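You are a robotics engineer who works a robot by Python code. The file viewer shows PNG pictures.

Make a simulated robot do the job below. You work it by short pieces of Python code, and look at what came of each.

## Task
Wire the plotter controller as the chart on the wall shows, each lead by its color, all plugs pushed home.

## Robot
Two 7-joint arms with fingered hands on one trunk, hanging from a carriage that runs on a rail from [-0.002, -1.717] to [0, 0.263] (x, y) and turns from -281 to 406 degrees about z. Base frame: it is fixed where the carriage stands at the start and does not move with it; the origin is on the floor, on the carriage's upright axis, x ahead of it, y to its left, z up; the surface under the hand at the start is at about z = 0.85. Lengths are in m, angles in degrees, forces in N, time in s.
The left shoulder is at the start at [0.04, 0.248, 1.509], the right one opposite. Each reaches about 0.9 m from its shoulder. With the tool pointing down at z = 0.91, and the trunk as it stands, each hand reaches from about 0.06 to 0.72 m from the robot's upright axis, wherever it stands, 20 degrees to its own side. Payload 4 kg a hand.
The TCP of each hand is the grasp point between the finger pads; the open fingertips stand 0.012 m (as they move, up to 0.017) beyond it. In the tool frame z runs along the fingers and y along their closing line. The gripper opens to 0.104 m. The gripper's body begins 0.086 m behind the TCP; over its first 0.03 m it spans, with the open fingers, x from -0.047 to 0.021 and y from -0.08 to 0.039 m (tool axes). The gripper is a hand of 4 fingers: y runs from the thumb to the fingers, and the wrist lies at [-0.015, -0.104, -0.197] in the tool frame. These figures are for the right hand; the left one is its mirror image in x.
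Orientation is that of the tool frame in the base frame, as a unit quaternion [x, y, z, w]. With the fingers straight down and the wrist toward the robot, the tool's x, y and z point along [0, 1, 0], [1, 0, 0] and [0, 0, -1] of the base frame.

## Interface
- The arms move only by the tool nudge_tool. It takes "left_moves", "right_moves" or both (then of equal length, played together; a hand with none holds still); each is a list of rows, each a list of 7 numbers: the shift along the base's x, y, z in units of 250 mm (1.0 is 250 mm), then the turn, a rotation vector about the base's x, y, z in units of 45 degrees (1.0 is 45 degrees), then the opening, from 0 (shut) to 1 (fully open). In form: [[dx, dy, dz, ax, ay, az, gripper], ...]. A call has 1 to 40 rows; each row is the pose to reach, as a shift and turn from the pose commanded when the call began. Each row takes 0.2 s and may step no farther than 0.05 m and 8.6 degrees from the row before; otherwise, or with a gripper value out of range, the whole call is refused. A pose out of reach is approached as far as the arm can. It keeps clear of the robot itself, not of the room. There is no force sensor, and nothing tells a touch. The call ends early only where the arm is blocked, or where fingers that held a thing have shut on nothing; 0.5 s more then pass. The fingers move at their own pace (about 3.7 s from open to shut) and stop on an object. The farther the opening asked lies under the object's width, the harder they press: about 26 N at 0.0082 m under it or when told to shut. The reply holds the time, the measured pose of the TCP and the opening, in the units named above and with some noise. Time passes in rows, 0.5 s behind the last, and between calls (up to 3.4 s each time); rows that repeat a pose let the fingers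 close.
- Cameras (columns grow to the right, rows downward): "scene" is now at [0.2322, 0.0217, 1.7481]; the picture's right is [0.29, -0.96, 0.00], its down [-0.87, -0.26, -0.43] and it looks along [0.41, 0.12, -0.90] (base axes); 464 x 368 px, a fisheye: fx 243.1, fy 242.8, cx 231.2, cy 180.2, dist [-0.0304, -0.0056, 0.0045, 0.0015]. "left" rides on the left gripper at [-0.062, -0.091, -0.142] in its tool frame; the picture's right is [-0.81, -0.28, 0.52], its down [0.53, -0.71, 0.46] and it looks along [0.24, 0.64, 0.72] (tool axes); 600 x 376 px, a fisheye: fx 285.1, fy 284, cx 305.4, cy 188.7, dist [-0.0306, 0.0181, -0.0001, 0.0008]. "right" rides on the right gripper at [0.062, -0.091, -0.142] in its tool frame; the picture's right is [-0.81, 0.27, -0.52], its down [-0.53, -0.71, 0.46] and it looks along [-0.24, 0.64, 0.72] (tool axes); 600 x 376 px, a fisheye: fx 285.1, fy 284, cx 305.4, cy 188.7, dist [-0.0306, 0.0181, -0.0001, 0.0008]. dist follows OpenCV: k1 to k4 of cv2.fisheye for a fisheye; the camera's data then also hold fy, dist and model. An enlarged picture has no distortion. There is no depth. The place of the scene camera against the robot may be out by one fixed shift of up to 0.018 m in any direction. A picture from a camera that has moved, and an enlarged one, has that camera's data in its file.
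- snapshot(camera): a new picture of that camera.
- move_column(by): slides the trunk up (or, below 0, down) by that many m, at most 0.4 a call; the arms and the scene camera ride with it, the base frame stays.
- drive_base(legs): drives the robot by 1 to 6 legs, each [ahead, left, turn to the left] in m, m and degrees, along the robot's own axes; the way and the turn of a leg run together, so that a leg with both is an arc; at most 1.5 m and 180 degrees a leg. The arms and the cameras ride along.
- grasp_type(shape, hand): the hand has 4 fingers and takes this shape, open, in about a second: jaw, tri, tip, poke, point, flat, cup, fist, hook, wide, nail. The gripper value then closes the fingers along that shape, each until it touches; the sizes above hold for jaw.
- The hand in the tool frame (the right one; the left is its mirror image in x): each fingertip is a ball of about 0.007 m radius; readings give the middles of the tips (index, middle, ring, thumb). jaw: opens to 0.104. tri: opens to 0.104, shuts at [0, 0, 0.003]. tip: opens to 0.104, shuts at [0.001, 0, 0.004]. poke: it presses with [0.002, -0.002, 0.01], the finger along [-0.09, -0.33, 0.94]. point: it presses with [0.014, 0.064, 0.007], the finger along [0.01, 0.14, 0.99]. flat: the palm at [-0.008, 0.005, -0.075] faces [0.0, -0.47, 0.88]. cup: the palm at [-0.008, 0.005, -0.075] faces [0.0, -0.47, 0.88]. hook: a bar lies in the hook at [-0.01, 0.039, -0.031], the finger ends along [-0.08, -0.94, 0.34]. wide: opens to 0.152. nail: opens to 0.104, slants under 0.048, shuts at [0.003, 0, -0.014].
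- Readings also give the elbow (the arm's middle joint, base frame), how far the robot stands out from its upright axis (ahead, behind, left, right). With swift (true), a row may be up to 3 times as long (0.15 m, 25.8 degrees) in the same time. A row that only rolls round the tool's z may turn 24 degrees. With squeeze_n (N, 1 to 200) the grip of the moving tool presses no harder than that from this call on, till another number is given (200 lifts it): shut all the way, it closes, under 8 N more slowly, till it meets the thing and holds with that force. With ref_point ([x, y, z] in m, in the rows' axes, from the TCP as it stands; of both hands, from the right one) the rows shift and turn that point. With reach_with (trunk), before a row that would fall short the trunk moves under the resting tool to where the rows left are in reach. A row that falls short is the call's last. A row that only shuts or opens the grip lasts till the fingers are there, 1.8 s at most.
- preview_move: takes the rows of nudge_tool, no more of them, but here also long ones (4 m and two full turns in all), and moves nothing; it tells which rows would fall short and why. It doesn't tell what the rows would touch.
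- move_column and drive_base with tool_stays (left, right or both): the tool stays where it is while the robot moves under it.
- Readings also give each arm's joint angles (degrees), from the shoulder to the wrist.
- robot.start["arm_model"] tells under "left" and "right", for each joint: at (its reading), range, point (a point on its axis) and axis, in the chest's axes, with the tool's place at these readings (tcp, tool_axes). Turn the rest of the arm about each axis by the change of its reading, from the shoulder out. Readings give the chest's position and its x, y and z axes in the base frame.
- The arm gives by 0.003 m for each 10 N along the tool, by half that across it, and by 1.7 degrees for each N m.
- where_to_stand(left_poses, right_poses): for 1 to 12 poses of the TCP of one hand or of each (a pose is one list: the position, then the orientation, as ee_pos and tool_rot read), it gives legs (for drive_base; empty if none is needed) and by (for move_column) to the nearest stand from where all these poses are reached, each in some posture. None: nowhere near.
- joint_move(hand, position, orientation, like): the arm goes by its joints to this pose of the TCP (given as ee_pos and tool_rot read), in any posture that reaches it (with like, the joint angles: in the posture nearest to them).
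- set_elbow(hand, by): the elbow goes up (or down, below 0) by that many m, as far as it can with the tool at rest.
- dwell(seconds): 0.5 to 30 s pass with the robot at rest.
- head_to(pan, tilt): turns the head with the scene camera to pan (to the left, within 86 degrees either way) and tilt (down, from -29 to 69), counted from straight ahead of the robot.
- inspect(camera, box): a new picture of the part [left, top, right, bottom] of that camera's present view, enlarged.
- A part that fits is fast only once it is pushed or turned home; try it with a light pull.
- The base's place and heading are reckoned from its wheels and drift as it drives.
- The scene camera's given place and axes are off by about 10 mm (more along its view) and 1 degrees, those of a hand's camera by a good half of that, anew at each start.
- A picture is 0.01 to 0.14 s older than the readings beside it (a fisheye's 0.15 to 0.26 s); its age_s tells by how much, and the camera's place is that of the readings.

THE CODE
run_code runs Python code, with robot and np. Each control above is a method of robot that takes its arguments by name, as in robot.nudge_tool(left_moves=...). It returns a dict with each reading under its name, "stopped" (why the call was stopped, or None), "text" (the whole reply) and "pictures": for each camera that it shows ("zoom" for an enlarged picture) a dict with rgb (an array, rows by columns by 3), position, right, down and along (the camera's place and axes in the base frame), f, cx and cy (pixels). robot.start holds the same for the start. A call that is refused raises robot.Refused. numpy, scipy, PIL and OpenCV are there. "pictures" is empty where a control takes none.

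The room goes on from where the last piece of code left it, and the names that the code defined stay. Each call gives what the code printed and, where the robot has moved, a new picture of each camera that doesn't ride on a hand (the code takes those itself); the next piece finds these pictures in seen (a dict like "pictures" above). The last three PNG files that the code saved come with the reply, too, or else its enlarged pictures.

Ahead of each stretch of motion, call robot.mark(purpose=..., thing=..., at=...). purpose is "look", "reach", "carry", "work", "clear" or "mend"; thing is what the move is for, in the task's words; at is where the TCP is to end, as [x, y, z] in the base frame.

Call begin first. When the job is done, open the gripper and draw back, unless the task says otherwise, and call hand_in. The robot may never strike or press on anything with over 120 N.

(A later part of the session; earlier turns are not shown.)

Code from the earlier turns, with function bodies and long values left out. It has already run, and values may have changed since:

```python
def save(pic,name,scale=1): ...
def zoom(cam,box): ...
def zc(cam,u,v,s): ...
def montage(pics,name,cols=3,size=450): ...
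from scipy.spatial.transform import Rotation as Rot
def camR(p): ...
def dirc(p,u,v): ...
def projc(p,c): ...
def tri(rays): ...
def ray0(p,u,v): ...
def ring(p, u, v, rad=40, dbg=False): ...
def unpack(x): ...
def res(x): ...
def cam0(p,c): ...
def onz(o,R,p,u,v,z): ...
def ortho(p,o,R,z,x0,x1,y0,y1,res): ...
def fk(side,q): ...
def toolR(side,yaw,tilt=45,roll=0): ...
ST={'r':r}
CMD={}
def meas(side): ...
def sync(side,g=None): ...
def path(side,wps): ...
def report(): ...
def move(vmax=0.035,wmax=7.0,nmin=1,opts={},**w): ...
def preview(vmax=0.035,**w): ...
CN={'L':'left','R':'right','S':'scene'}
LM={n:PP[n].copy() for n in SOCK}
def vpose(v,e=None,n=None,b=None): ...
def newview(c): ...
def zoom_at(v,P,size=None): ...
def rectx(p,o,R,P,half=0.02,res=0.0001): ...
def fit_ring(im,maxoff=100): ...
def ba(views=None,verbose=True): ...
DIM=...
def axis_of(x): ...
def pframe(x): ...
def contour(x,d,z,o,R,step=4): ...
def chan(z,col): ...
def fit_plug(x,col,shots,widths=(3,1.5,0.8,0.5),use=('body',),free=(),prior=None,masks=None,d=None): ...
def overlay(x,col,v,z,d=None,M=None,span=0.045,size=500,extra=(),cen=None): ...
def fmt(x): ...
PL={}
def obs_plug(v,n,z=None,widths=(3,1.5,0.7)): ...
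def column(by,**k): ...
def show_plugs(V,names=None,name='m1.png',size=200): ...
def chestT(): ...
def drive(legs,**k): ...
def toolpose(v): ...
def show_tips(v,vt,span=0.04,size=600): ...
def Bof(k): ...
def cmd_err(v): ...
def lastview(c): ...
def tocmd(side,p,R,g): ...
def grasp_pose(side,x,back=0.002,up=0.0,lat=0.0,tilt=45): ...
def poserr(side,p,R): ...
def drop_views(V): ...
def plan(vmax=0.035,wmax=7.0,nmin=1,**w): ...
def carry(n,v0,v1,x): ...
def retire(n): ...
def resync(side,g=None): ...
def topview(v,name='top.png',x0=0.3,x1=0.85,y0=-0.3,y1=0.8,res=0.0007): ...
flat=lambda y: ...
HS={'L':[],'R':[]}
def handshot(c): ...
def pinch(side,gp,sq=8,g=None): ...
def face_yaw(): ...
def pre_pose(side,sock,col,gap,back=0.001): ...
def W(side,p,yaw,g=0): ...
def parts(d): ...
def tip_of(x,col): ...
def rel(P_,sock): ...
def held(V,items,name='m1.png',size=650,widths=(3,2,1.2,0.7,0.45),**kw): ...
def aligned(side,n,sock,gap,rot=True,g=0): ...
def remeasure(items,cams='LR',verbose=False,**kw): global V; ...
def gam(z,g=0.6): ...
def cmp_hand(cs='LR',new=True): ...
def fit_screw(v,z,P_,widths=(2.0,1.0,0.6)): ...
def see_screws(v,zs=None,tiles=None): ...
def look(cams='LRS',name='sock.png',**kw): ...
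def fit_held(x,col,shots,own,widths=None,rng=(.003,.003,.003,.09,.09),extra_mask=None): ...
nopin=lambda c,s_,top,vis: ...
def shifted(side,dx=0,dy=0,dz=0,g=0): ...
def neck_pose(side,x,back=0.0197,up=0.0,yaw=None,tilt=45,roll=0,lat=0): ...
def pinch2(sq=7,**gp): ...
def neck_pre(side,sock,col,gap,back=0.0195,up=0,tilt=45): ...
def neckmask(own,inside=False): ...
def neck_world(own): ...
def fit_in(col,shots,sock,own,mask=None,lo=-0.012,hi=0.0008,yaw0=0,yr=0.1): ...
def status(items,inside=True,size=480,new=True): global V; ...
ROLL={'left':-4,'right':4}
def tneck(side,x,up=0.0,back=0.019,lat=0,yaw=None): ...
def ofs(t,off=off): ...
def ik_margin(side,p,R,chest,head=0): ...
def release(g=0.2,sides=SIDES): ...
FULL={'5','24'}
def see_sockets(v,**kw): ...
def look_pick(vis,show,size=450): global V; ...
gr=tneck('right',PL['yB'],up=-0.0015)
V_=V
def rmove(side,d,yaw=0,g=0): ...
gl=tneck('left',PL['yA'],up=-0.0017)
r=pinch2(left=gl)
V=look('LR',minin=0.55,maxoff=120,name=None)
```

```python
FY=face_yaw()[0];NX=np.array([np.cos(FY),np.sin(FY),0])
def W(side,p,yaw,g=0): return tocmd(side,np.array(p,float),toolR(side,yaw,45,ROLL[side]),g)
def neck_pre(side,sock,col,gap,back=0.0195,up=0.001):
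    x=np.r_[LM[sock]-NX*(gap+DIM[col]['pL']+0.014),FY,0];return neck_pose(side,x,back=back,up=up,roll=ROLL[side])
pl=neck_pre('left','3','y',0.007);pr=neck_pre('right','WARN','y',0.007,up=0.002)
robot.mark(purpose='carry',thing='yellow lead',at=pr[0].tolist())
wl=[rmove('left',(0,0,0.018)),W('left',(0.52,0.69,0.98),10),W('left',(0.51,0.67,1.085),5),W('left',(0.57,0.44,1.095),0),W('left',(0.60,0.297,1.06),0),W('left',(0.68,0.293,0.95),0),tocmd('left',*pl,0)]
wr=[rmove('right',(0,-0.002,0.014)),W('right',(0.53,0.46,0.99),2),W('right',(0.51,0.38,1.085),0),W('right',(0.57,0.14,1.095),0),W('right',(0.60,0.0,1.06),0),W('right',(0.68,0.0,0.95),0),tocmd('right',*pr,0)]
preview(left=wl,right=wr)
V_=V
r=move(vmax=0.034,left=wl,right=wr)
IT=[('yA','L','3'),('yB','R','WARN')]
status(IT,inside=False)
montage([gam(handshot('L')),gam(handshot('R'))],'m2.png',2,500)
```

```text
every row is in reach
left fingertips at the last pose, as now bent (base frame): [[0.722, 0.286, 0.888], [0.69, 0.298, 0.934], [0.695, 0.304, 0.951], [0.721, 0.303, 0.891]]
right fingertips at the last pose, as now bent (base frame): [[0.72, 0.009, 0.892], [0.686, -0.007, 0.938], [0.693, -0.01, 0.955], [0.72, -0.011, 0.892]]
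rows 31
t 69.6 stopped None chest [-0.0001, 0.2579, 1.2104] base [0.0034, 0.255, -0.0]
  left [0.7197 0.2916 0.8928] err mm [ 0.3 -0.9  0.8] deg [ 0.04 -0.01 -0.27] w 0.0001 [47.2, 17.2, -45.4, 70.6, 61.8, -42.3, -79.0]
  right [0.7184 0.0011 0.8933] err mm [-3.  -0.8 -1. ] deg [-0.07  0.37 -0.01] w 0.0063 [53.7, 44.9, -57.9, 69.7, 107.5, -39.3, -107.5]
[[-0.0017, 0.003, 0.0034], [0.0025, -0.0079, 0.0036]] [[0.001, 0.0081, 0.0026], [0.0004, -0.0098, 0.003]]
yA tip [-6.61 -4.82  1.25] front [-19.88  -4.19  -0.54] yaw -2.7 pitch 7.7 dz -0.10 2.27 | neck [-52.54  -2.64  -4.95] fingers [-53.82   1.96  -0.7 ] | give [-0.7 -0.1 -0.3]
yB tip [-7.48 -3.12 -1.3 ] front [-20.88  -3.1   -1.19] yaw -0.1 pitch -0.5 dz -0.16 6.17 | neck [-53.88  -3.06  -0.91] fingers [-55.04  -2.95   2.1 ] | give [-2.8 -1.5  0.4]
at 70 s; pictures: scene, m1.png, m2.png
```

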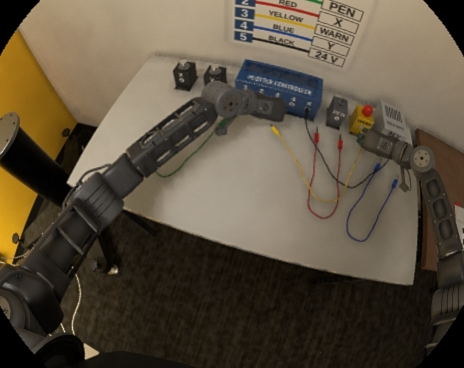

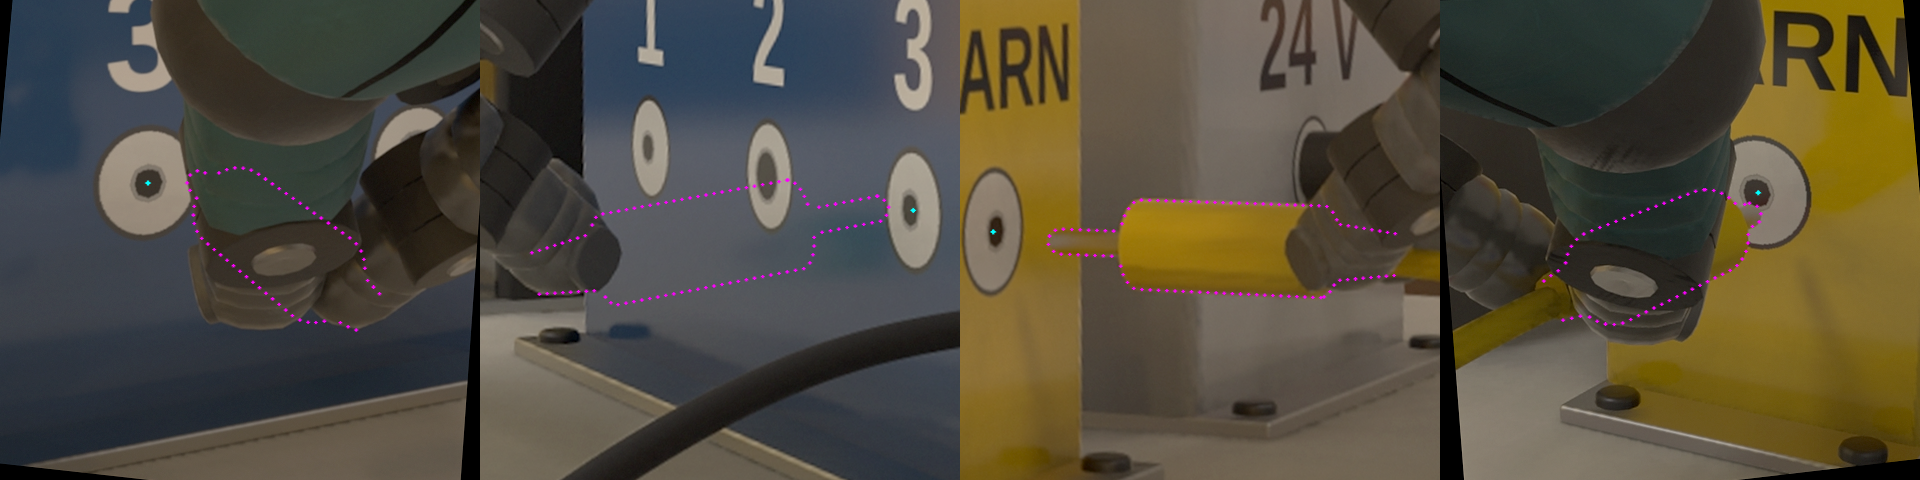

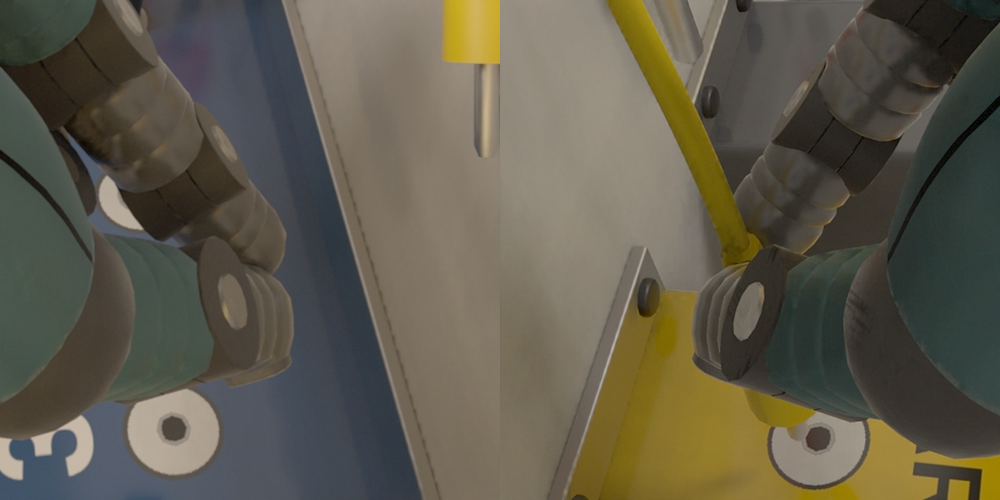

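```python
IT=[('yB','R','WARN')]
tr=aligned('right','yB','WARN',0.0015)
robot.mark(purpose='work',thing='yellow lead',at=tr[0].tolist())
r=move(vmax=0.004,nmin=3,right=[tr],left=[(CMD['left'][0],CMD['left'][1],0.24)])
status(IT,inside=False,size=600)
```

```text
rows 3
t 70.7 stopped None chest [-0.0002, 0.2579, 1.2104] base [0.0034, 0.255, -0.0]
  left [0.72   0.2915 0.8909] err mm [ 0.6 -1.  -1.1] deg [ 0.19 -0.02 -0.33] w 0.0247 [47.1, 17.1, -45.4, 70.5, 61.8, -42.2, -79.1]
  right [0.7235 0.0032 0.8947] err mm [-3.8 -1.7 -0.4] deg [ 0.15  0.33 -0.01] w 0.0063 [54.0, 43.7, -57.6, 68.4, 107.5, -39.3, -108.4]
[[0.0003, 0.0195, 0.004], [0.0002, -0.0209, 0.0034]] [[0.001, 0.0081, 0.0026], [0.0004, -0.0098, 0.003]]
yB tip [-0.87  0.3  -0.47] front [-14.26   0.35  -0.49] yaw -0.2 pitch 0.1 dz 0.05 5.87 | neck [-47.26   0.49  -0.55] fingers [-48.56   0.48   2.61] | give [-2.6 -1.1  0.1]
at 71 s; pictures: scene
```

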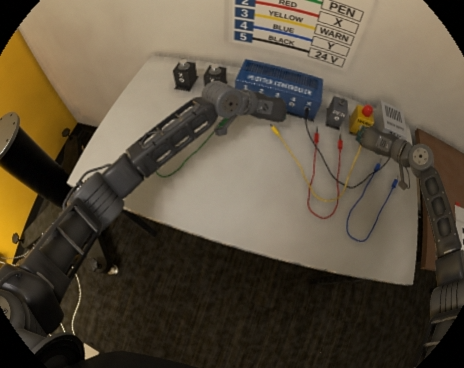

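```python
r=move(vmax=0.003,right=[shifted('right',2.5,-0.3,0.5),shifted('right',10,-0.4,1.6)])
status(IT);cmp_hand('R')
```

```text
rows 4
t 72.0 stopped None chest [-0.0005, 0.2571, 1.2094] base [0.0034, 0.255, -0.0]
  left [0.7195 0.2927 0.8902] err mm [ 0.1  0.2 -1.8] deg [ 0.19 -0.02 -0.33] w 0.0255 [47.1, 17.1, -45.4, 70.5, 61.8, -42.2, -79.1]
  right [0.7337 0.0024 0.8961] err mm [-3.6 -2.1 -0.6] deg [-0.16  0.22  0.11] w 0.0064 [54.8, 41.9, -57.2, 65.5, 107.5, -40.3, -109.8]
[[0.0003, 0.0195, 0.004], [0.0002, -0.0209, 0.0034]] [[0.0006, 0.0073, 0.0033], [0.0011, -0.0094, 0.0017]]
yB tip [ 4.05 -0.48  0.06] front [-9.33  0.12 -0.24] yaw -2.6 pitch 1.3  6.1 | neck [-42.29   1.59  -0.96] fingers [-41.12   0.27   2.8 ] | give [-4.4 -0.6 -1.4]
at 72 s; pictures: scene, m1.png, m2.png
```

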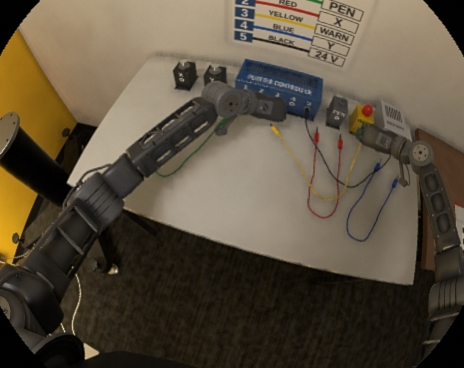

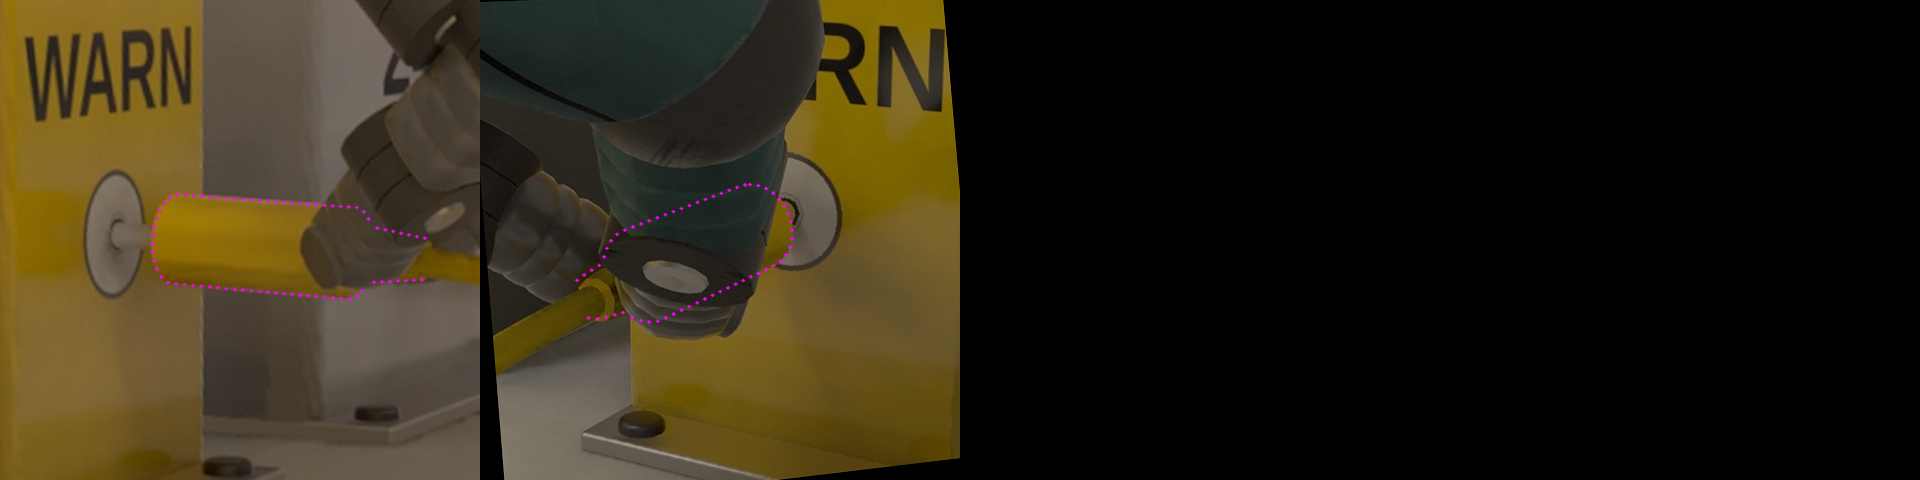

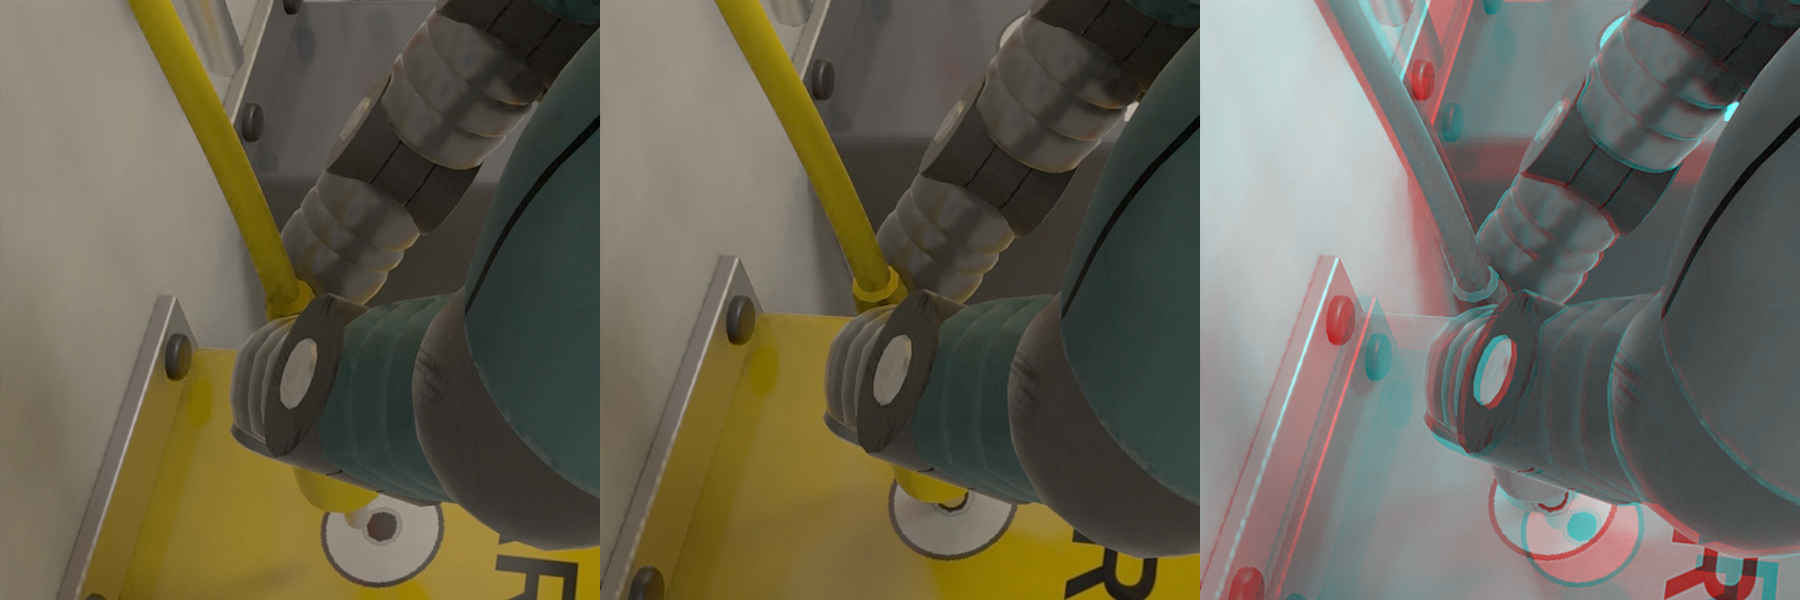

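```python
r=move(vmax=0.004,right=[shifted('right',14.5,-0.9,2.0)])
status(IT);cmp_hand('R')
```

```text
rows 4
t 73.1 stopped None chest [-0.0021, 0.2581, 1.21] base [0.0034, 0.255, -0.0]
  left [0.715  0.2928 0.8906] err mm [-4.4  0.3 -1.4] deg [ 0.1   0.14 -0.12] w 0.0255 [47.1, 17.1, -45.4, 70.5, 61.8, -42.2, -79.1]
  right [0.7391 0.0024 0.8965] err mm [-12.7  -1.2  -2.2] deg [-0.14  0.83  0.39] w 0.0063 [56.2, 39.8, -56.7, 61.8, 107.7, -42.4, -111.1]
[[0.0003, 0.0195, 0.004], [0.0002, -0.0209, 0.0034]] [[0.0017, 0.0061, 0.0036], [0.0042, -0.0099, 0.0027]]
yB tip [8.74 0.65 0.4 ] front [-4.62  0.15 -0.46] yaw 2.1 pitch 3.7  6.55 | neck [-37.53  -1.08  -2.58] fingers [-35.38  -0.05   1.44] | give [-12.    0.8  -2.7]
at 73 s; pictures: scene, m1.png, m2.png
```

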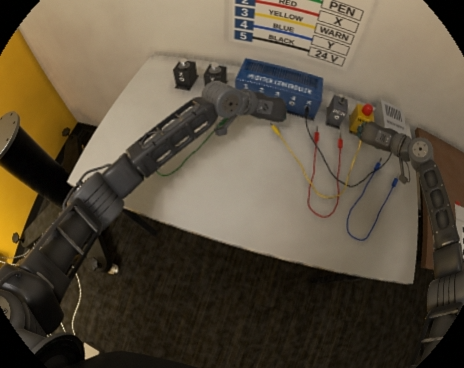

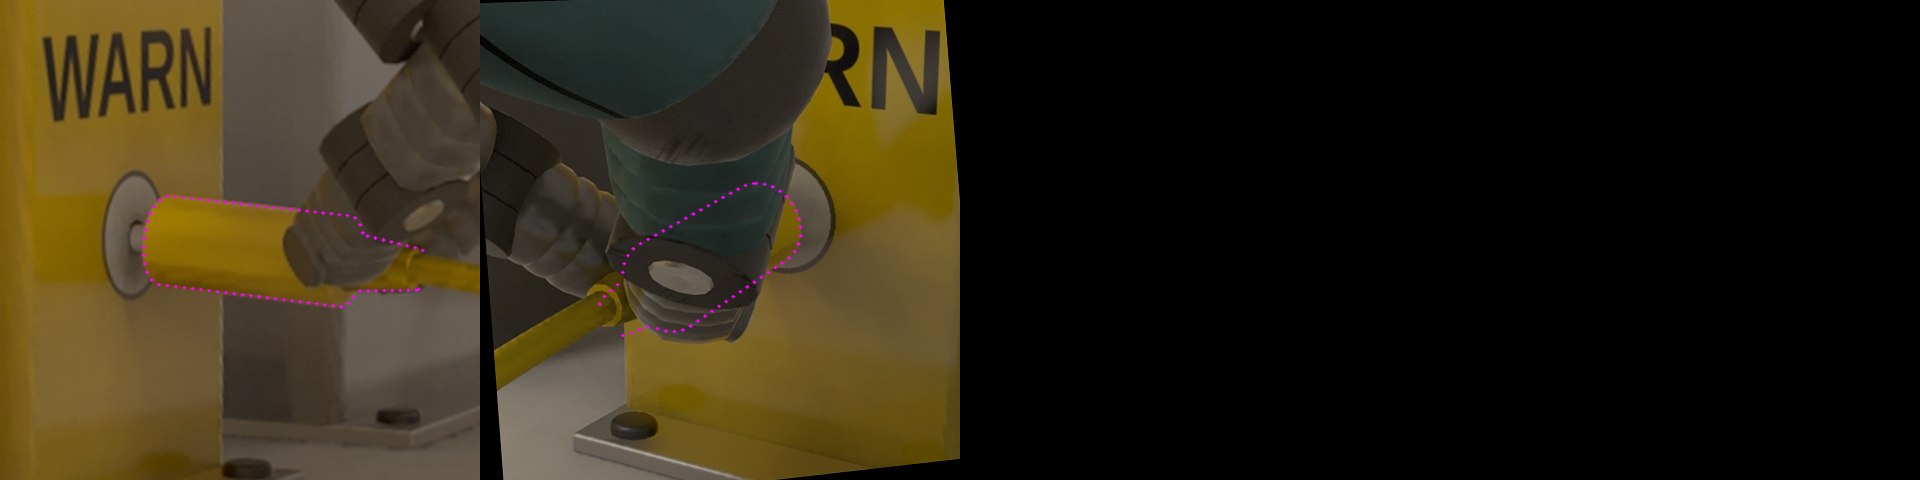

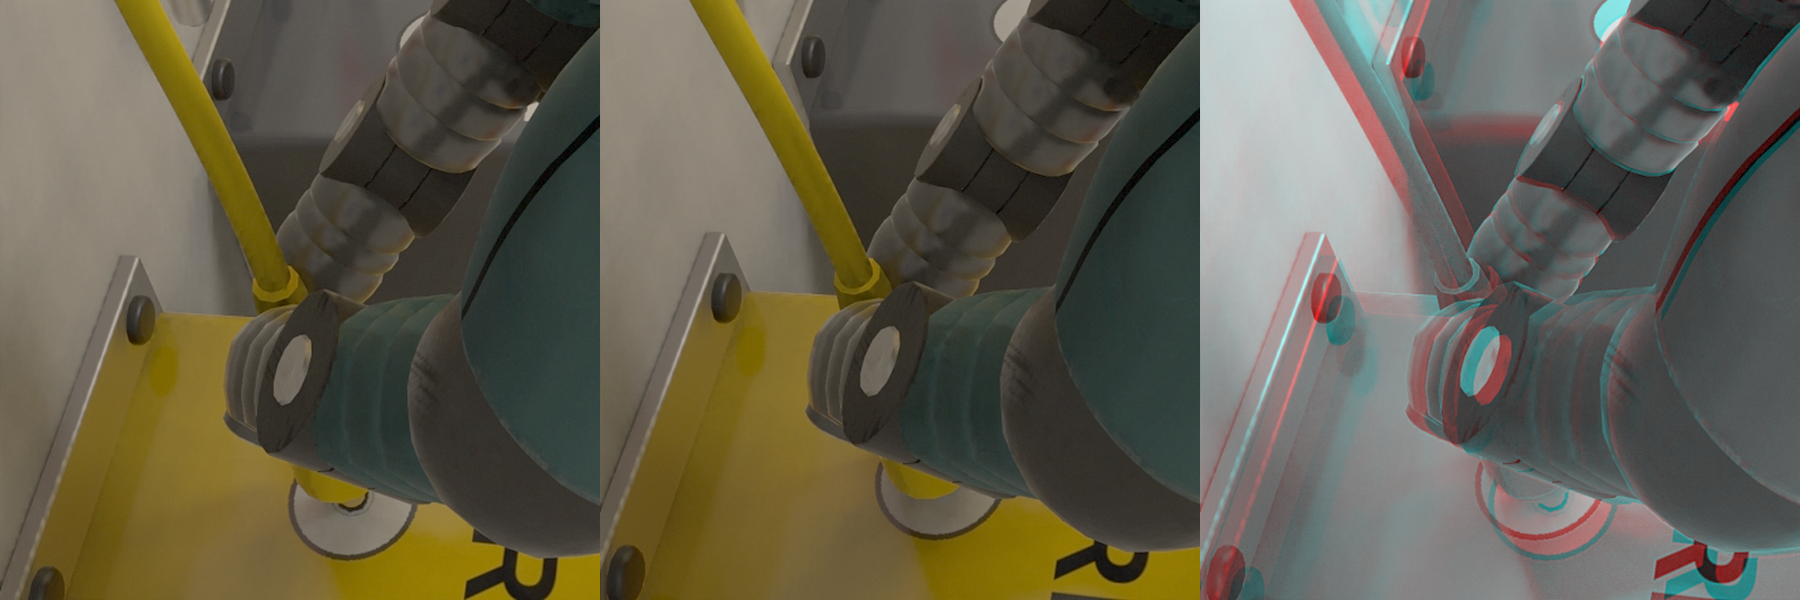

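```python
def neckmask(own,inside=False):
    def m(c,s_,top,vis):
        if c==own: return ((s_>13)&((s_<16) if inside else True))|((s_<-21)&SRVIS[0])
        return np.where(top,s_>-8,(s_>-7)|(SRVIS[0]&(s_>-14.2)))&((s_<16) if inside else True)|(top&(s_>-14.2)&(s_<0)&(not SRVIS[0]))
    return m
SRVIS=[True]
r=move(vmax=0.002,nmin=2,right=[shifted('right',0.8,-0.5,2.3)])
status(IT);cmp_hand('R')
```

```text
rows 2
t 73.8 stopped None chest [-0.002, 0.2572, 1.2101] base [0.0034, 0.255, -0.0]
  left [0.7165 0.2923 0.8901] err mm [-2.9 -0.2 -1.9] deg [ 0.1   0.14 -0.12] w 0.0255 [47.1, 17.1, -45.4, 70.5, 61.8, -42.2, -79.1]
  right [0.7436 0.0041 0.8978] err mm [-9.   1.  -3.2] deg [-0.05  0.58  0.17] w 0.0064 [56.5, 39.4, -56.5, 61.0, 107.7, -42.6, -111.4]
[[0.0003, 0.0195, 0.004], [0.0002, -0.0209, 0.0034]] [[0.0017, 0.0061, 0.0036], [0.0042, -0.0099, 0.0027]]
yB tip [13.56 -0.07  0.09] front [ 0.16 -0.09  0.07] yaw 0.1 pitch 0.1  6.78 | neck [-32.84  -0.12  -0.  ] fingers [-30.66  -0.57   3.55] | give [-8.3  0.5 -2.7]
at 74 s; pictures: scene, m1.png, m2.png
```

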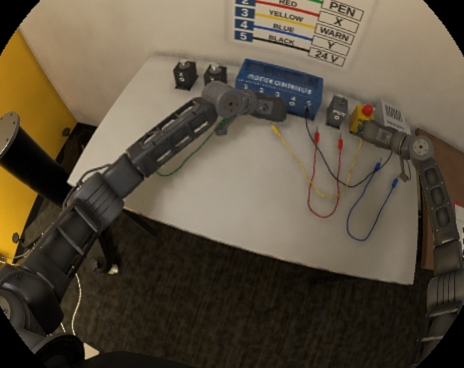

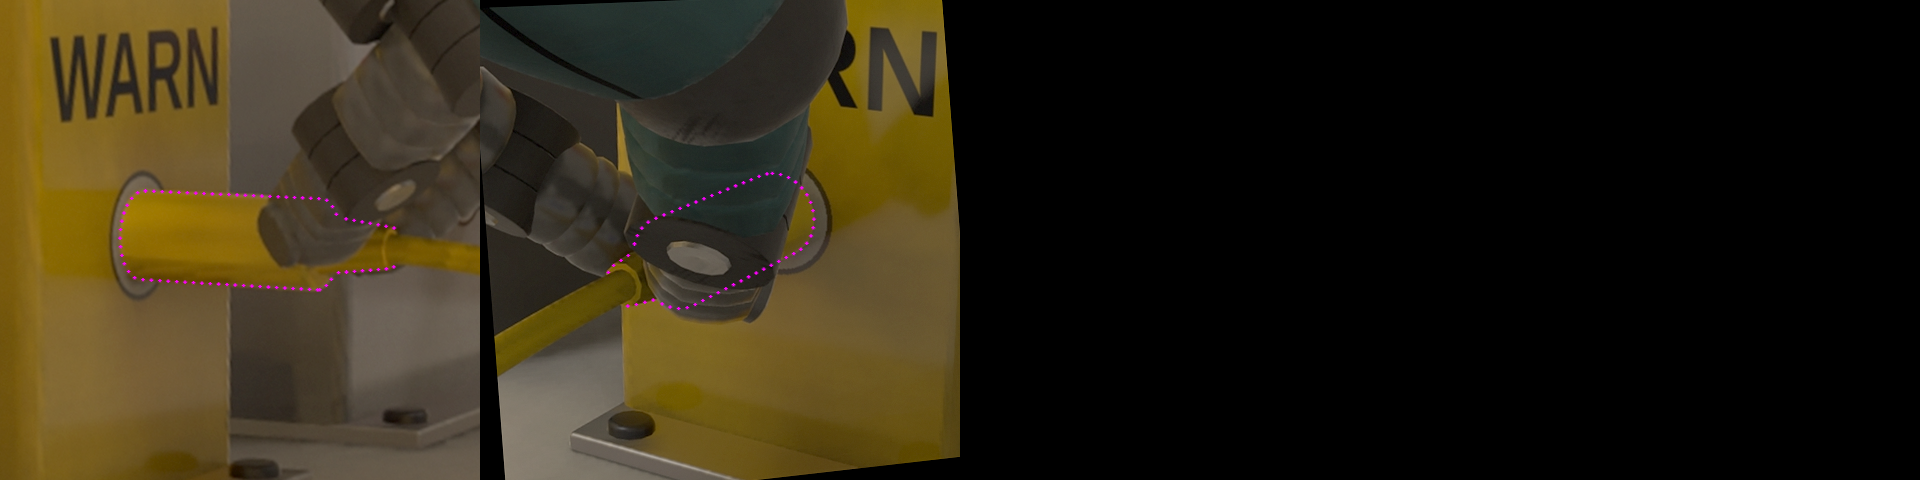

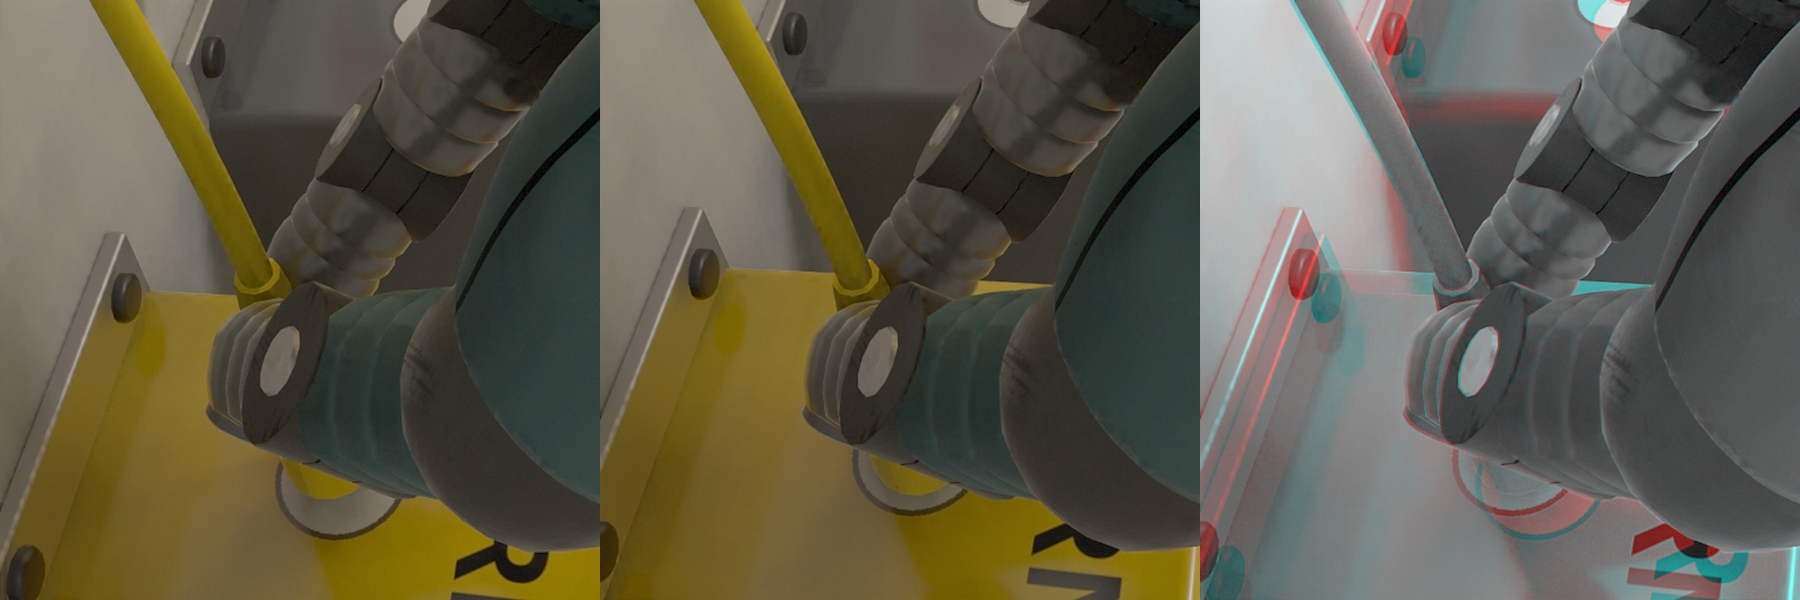

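```python
FULL.add('WARN')
V['S']=look('S',name=None)['S'];ba(verbose=False);topview(V['S'])
def locate(n,x0,cams='LRS',rng=(.008,.008,.0008,.25,.02),size=500):
    shots=[(V[c],zoom_at(V[c],x0[:3],max(44,0.11*285/np.linalg.norm(x0[:3]-V[c]['o'])))) for c in cams];shots=[s_ for s_ in shots if s_[1]]
    for v,z in shots: v.setdefault('z',{})[n]=z
    x=x0
    for rg in (rng,(.002,.002,.001,.05,.03)): x,dz,sc=fit_held(x,n[0],shots,None,rng=rg)
    PL[n]=x;print(n,fmt(x),dz,sc)
    return [overlay(x,n[0],v,z,size=size) for v,z in shots]
o,R=vpose(V['S']);q=onz(o,R,V['S']['full'],274.5,129.5,0.856);print(q)
montage(locate('yA',np.r_[q,np.radians(35),0]),'m1.png',3,500)
```

```text
[0.6823 0.2769 0.856 ]
yA [0.6807 0.273  0.8567] yaw 45.5 pitch 0.2 dz 0.21 7.8580750822601955
at 74 s; pictures: top.png, m1.png
```

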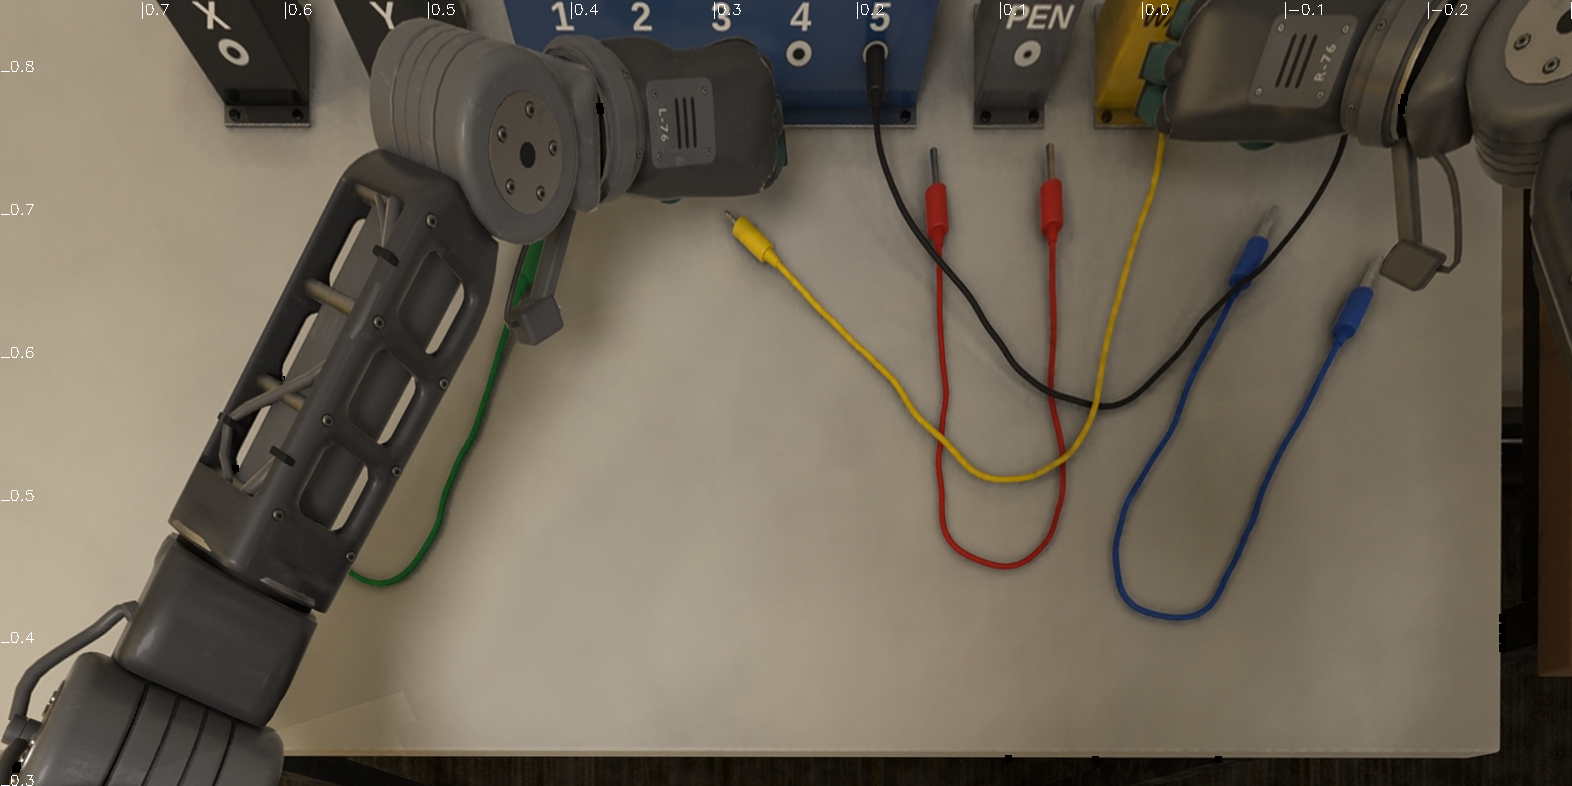

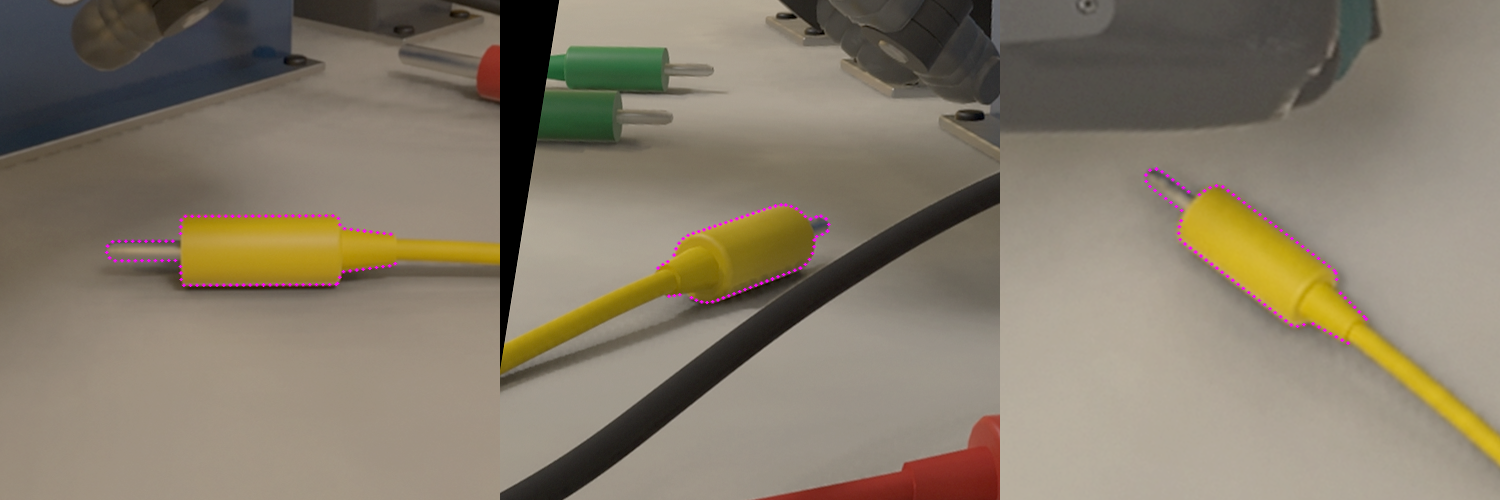

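```python
TABLE=PL['yA'][2]-0.0062
gl=tneck('left',PL['yA'],up=0.001,yaw=43)
robot.mark(purpose='mend',thing='yellow lead',at=gl[0].tolist())
V['L']['cmd'][0]=V['L']['cmd'][0]+[-0.0025,0,-0.0005]   # the trunk's give will spring back
pull=shifted('right',-7.5,0.8,-2.8)
wl=[tocmd('left',*tneck('left',PL['yA'],up=0.025,back=0.018,yaw=38),0.2),tocmd('left',*gl,0.19)]
preview(left=wl)
r=move(vmax=0.018,left=wl,right=[shifted('right',-5.7,0.8,-2.6),pull])
status(IT);poserr('left',*gl)
show_plugs(V,['yA'],name='m3.png',size=500)
montage([show_tips(V[a],V[b],span=0.03) for a,b in ('LL','RL')],'m2.png',2,700)
```

```text
every row is in reach
left fingertips at the last pose, as now bent (base frame): [[0.681, 0.245, 0.861], [0.64, 0.244, 0.901], [0.641, 0.251, 0.919], [0.652, 0.274, 0.859]]
rows 9
t 76.0 stopped None chest [-0.0002, 0.2577, 1.2112] base [0.0034, 0.255, -0.0]
  left [0.6644 0.2577 0.8622] err mm [-0.8  0.2 -0.5] deg [-0.07 -0.01 -0.35] w 0.0222 [35.5, 3.0, -47.8, 79.9, -13.4, -58.8, -6.3]
  right [0.7406 0.0031 0.8977] err mm [-4.5 -0.8 -0.5] deg [-0.11  0.08 -0.  ] w 0.0052 [56.6, 40.8, -58.3, 62.8, 108.9, -40.9, -111.2]
[[-0.0007, 0.0128, 0.0022], [-0.0013, -0.0136, 0.0015]] [[0.002, 0.0072, 0.0032], [0.0027, -0.0086, 0.002]]
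yB tip [14.17 -0.04  0.  ] front [ 0.77  0.21 -0.09] yaw -1.1 pitch 0.4  5.43 | neck [-32.22   0.84  -0.32] fingers [-32.23   0.12   4.28] | give [-2.5 -0.4 -0. ]
left actual - wanted mm [ 0.5 -0.5  0.9] deg [-0.16 -0.19 -0.13]
at 76 s; pictures: scene, m1.png, m3.png, m2.png
```

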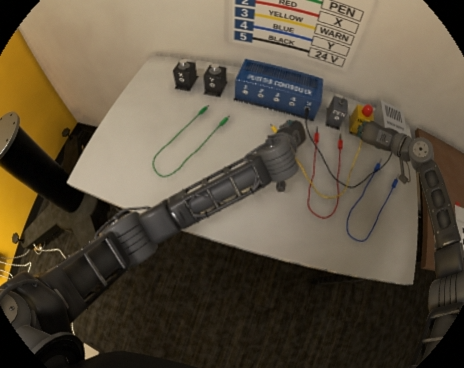

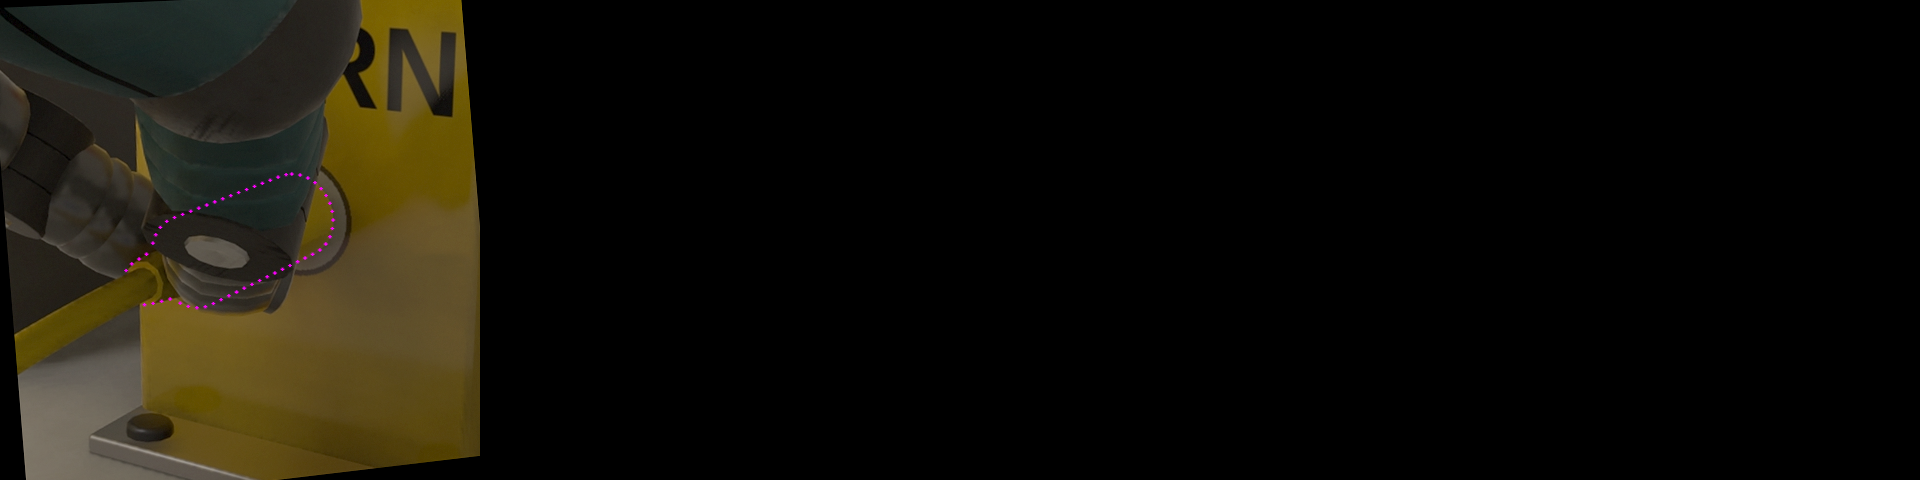

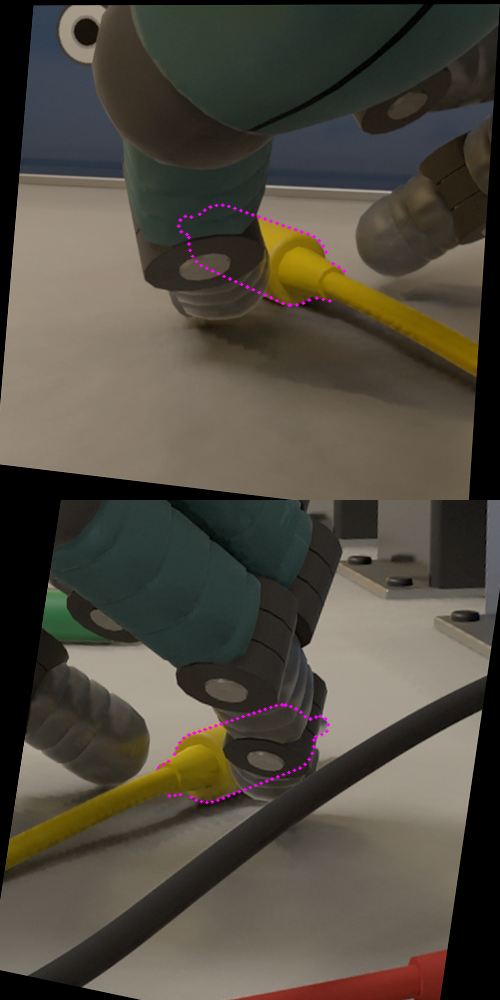

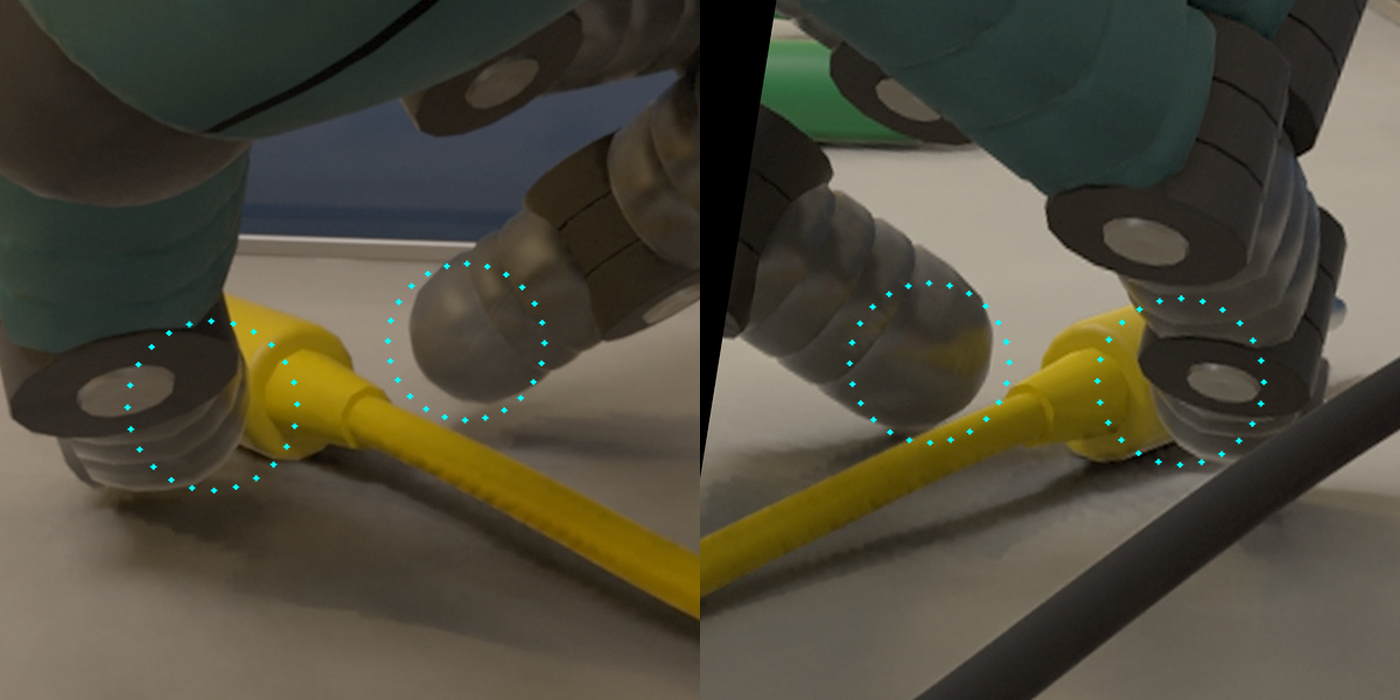

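```python
ROLL['left']=-6
gl=tneck('left',PL['yA'],up=-0.0025,yaw=44,back=0.0185)
t=tocmd('left',*gl,0.19);tr=shifted('right',-1.3,0,0)
rows=plan(nmin=2,left=[t],right=[tr])
rows['left_moves'].append(rows['left_moves'][-1][:6]+[0.0]);rows['right_moves'].append(rows['right_moves'][-1][:6]+[0.22])
r=robot.nudge_tool(**rows,squeeze_n=5);ST['r']=r;CMD['left']=[t[0],t[1],0.0];CMD['right']=[tr[0],tr[1],0.22];report();print(r['left_fingertips'])
V=look('LR',minin=0.55,maxoff=120,name=None);ba(verbose=False);poserr('left',*gl)
def tips_world(c):
    p,R=toolpose(lastview(c));return p+R.apply(np.array(ST['r'][CN[c]+'_fingertips'])[[0,3]])
print('tip heights',(tips_world('L')[:,2]-TABLE)*1e3)
show_plugs(V,['yA'],name='m3.png',size=500)
montage([show_tips(V[a],V[b],span=0.03) for a,b in ('LL','RL')],'m2.png',2,700);handshot('L');
```

```text
t 78.3 stopped None chest [0.0003, 0.2578, 1.2112] base [0.0034, 0.255, -0.0]
  left [0.6657 0.2595 0.8613] err mm [0.7 1.2 3.1] deg [ 0.22 -0.3  -0.25] w 0.0002 [34.6, 3.0, -47.7, 80.1, -16.0, -57.9, -3.9]
  right [0.7402 0.0016 0.8974] err mm [-3.6 -2.3 -0.8] deg [-0.05  0.07  0.15] w 0.0262 [56.4, 41.1, -58.2, 63.3, 108.9, -40.8, -111.1]
[[-0.0029, 0.0078, 0.0041], [0.0092, -0.0043, -0.0524], [0.0249, -0.0074, -0.0609], [0.0022, -0.0087, 0.0026]]
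left actual - wanted mm [0.5 0.9 2.8] deg [ 0.24 -0.17  0.01]
tip heights [5.7139 8.6588]
at 78 s; pictures: scene, m3.png, m2.png
```

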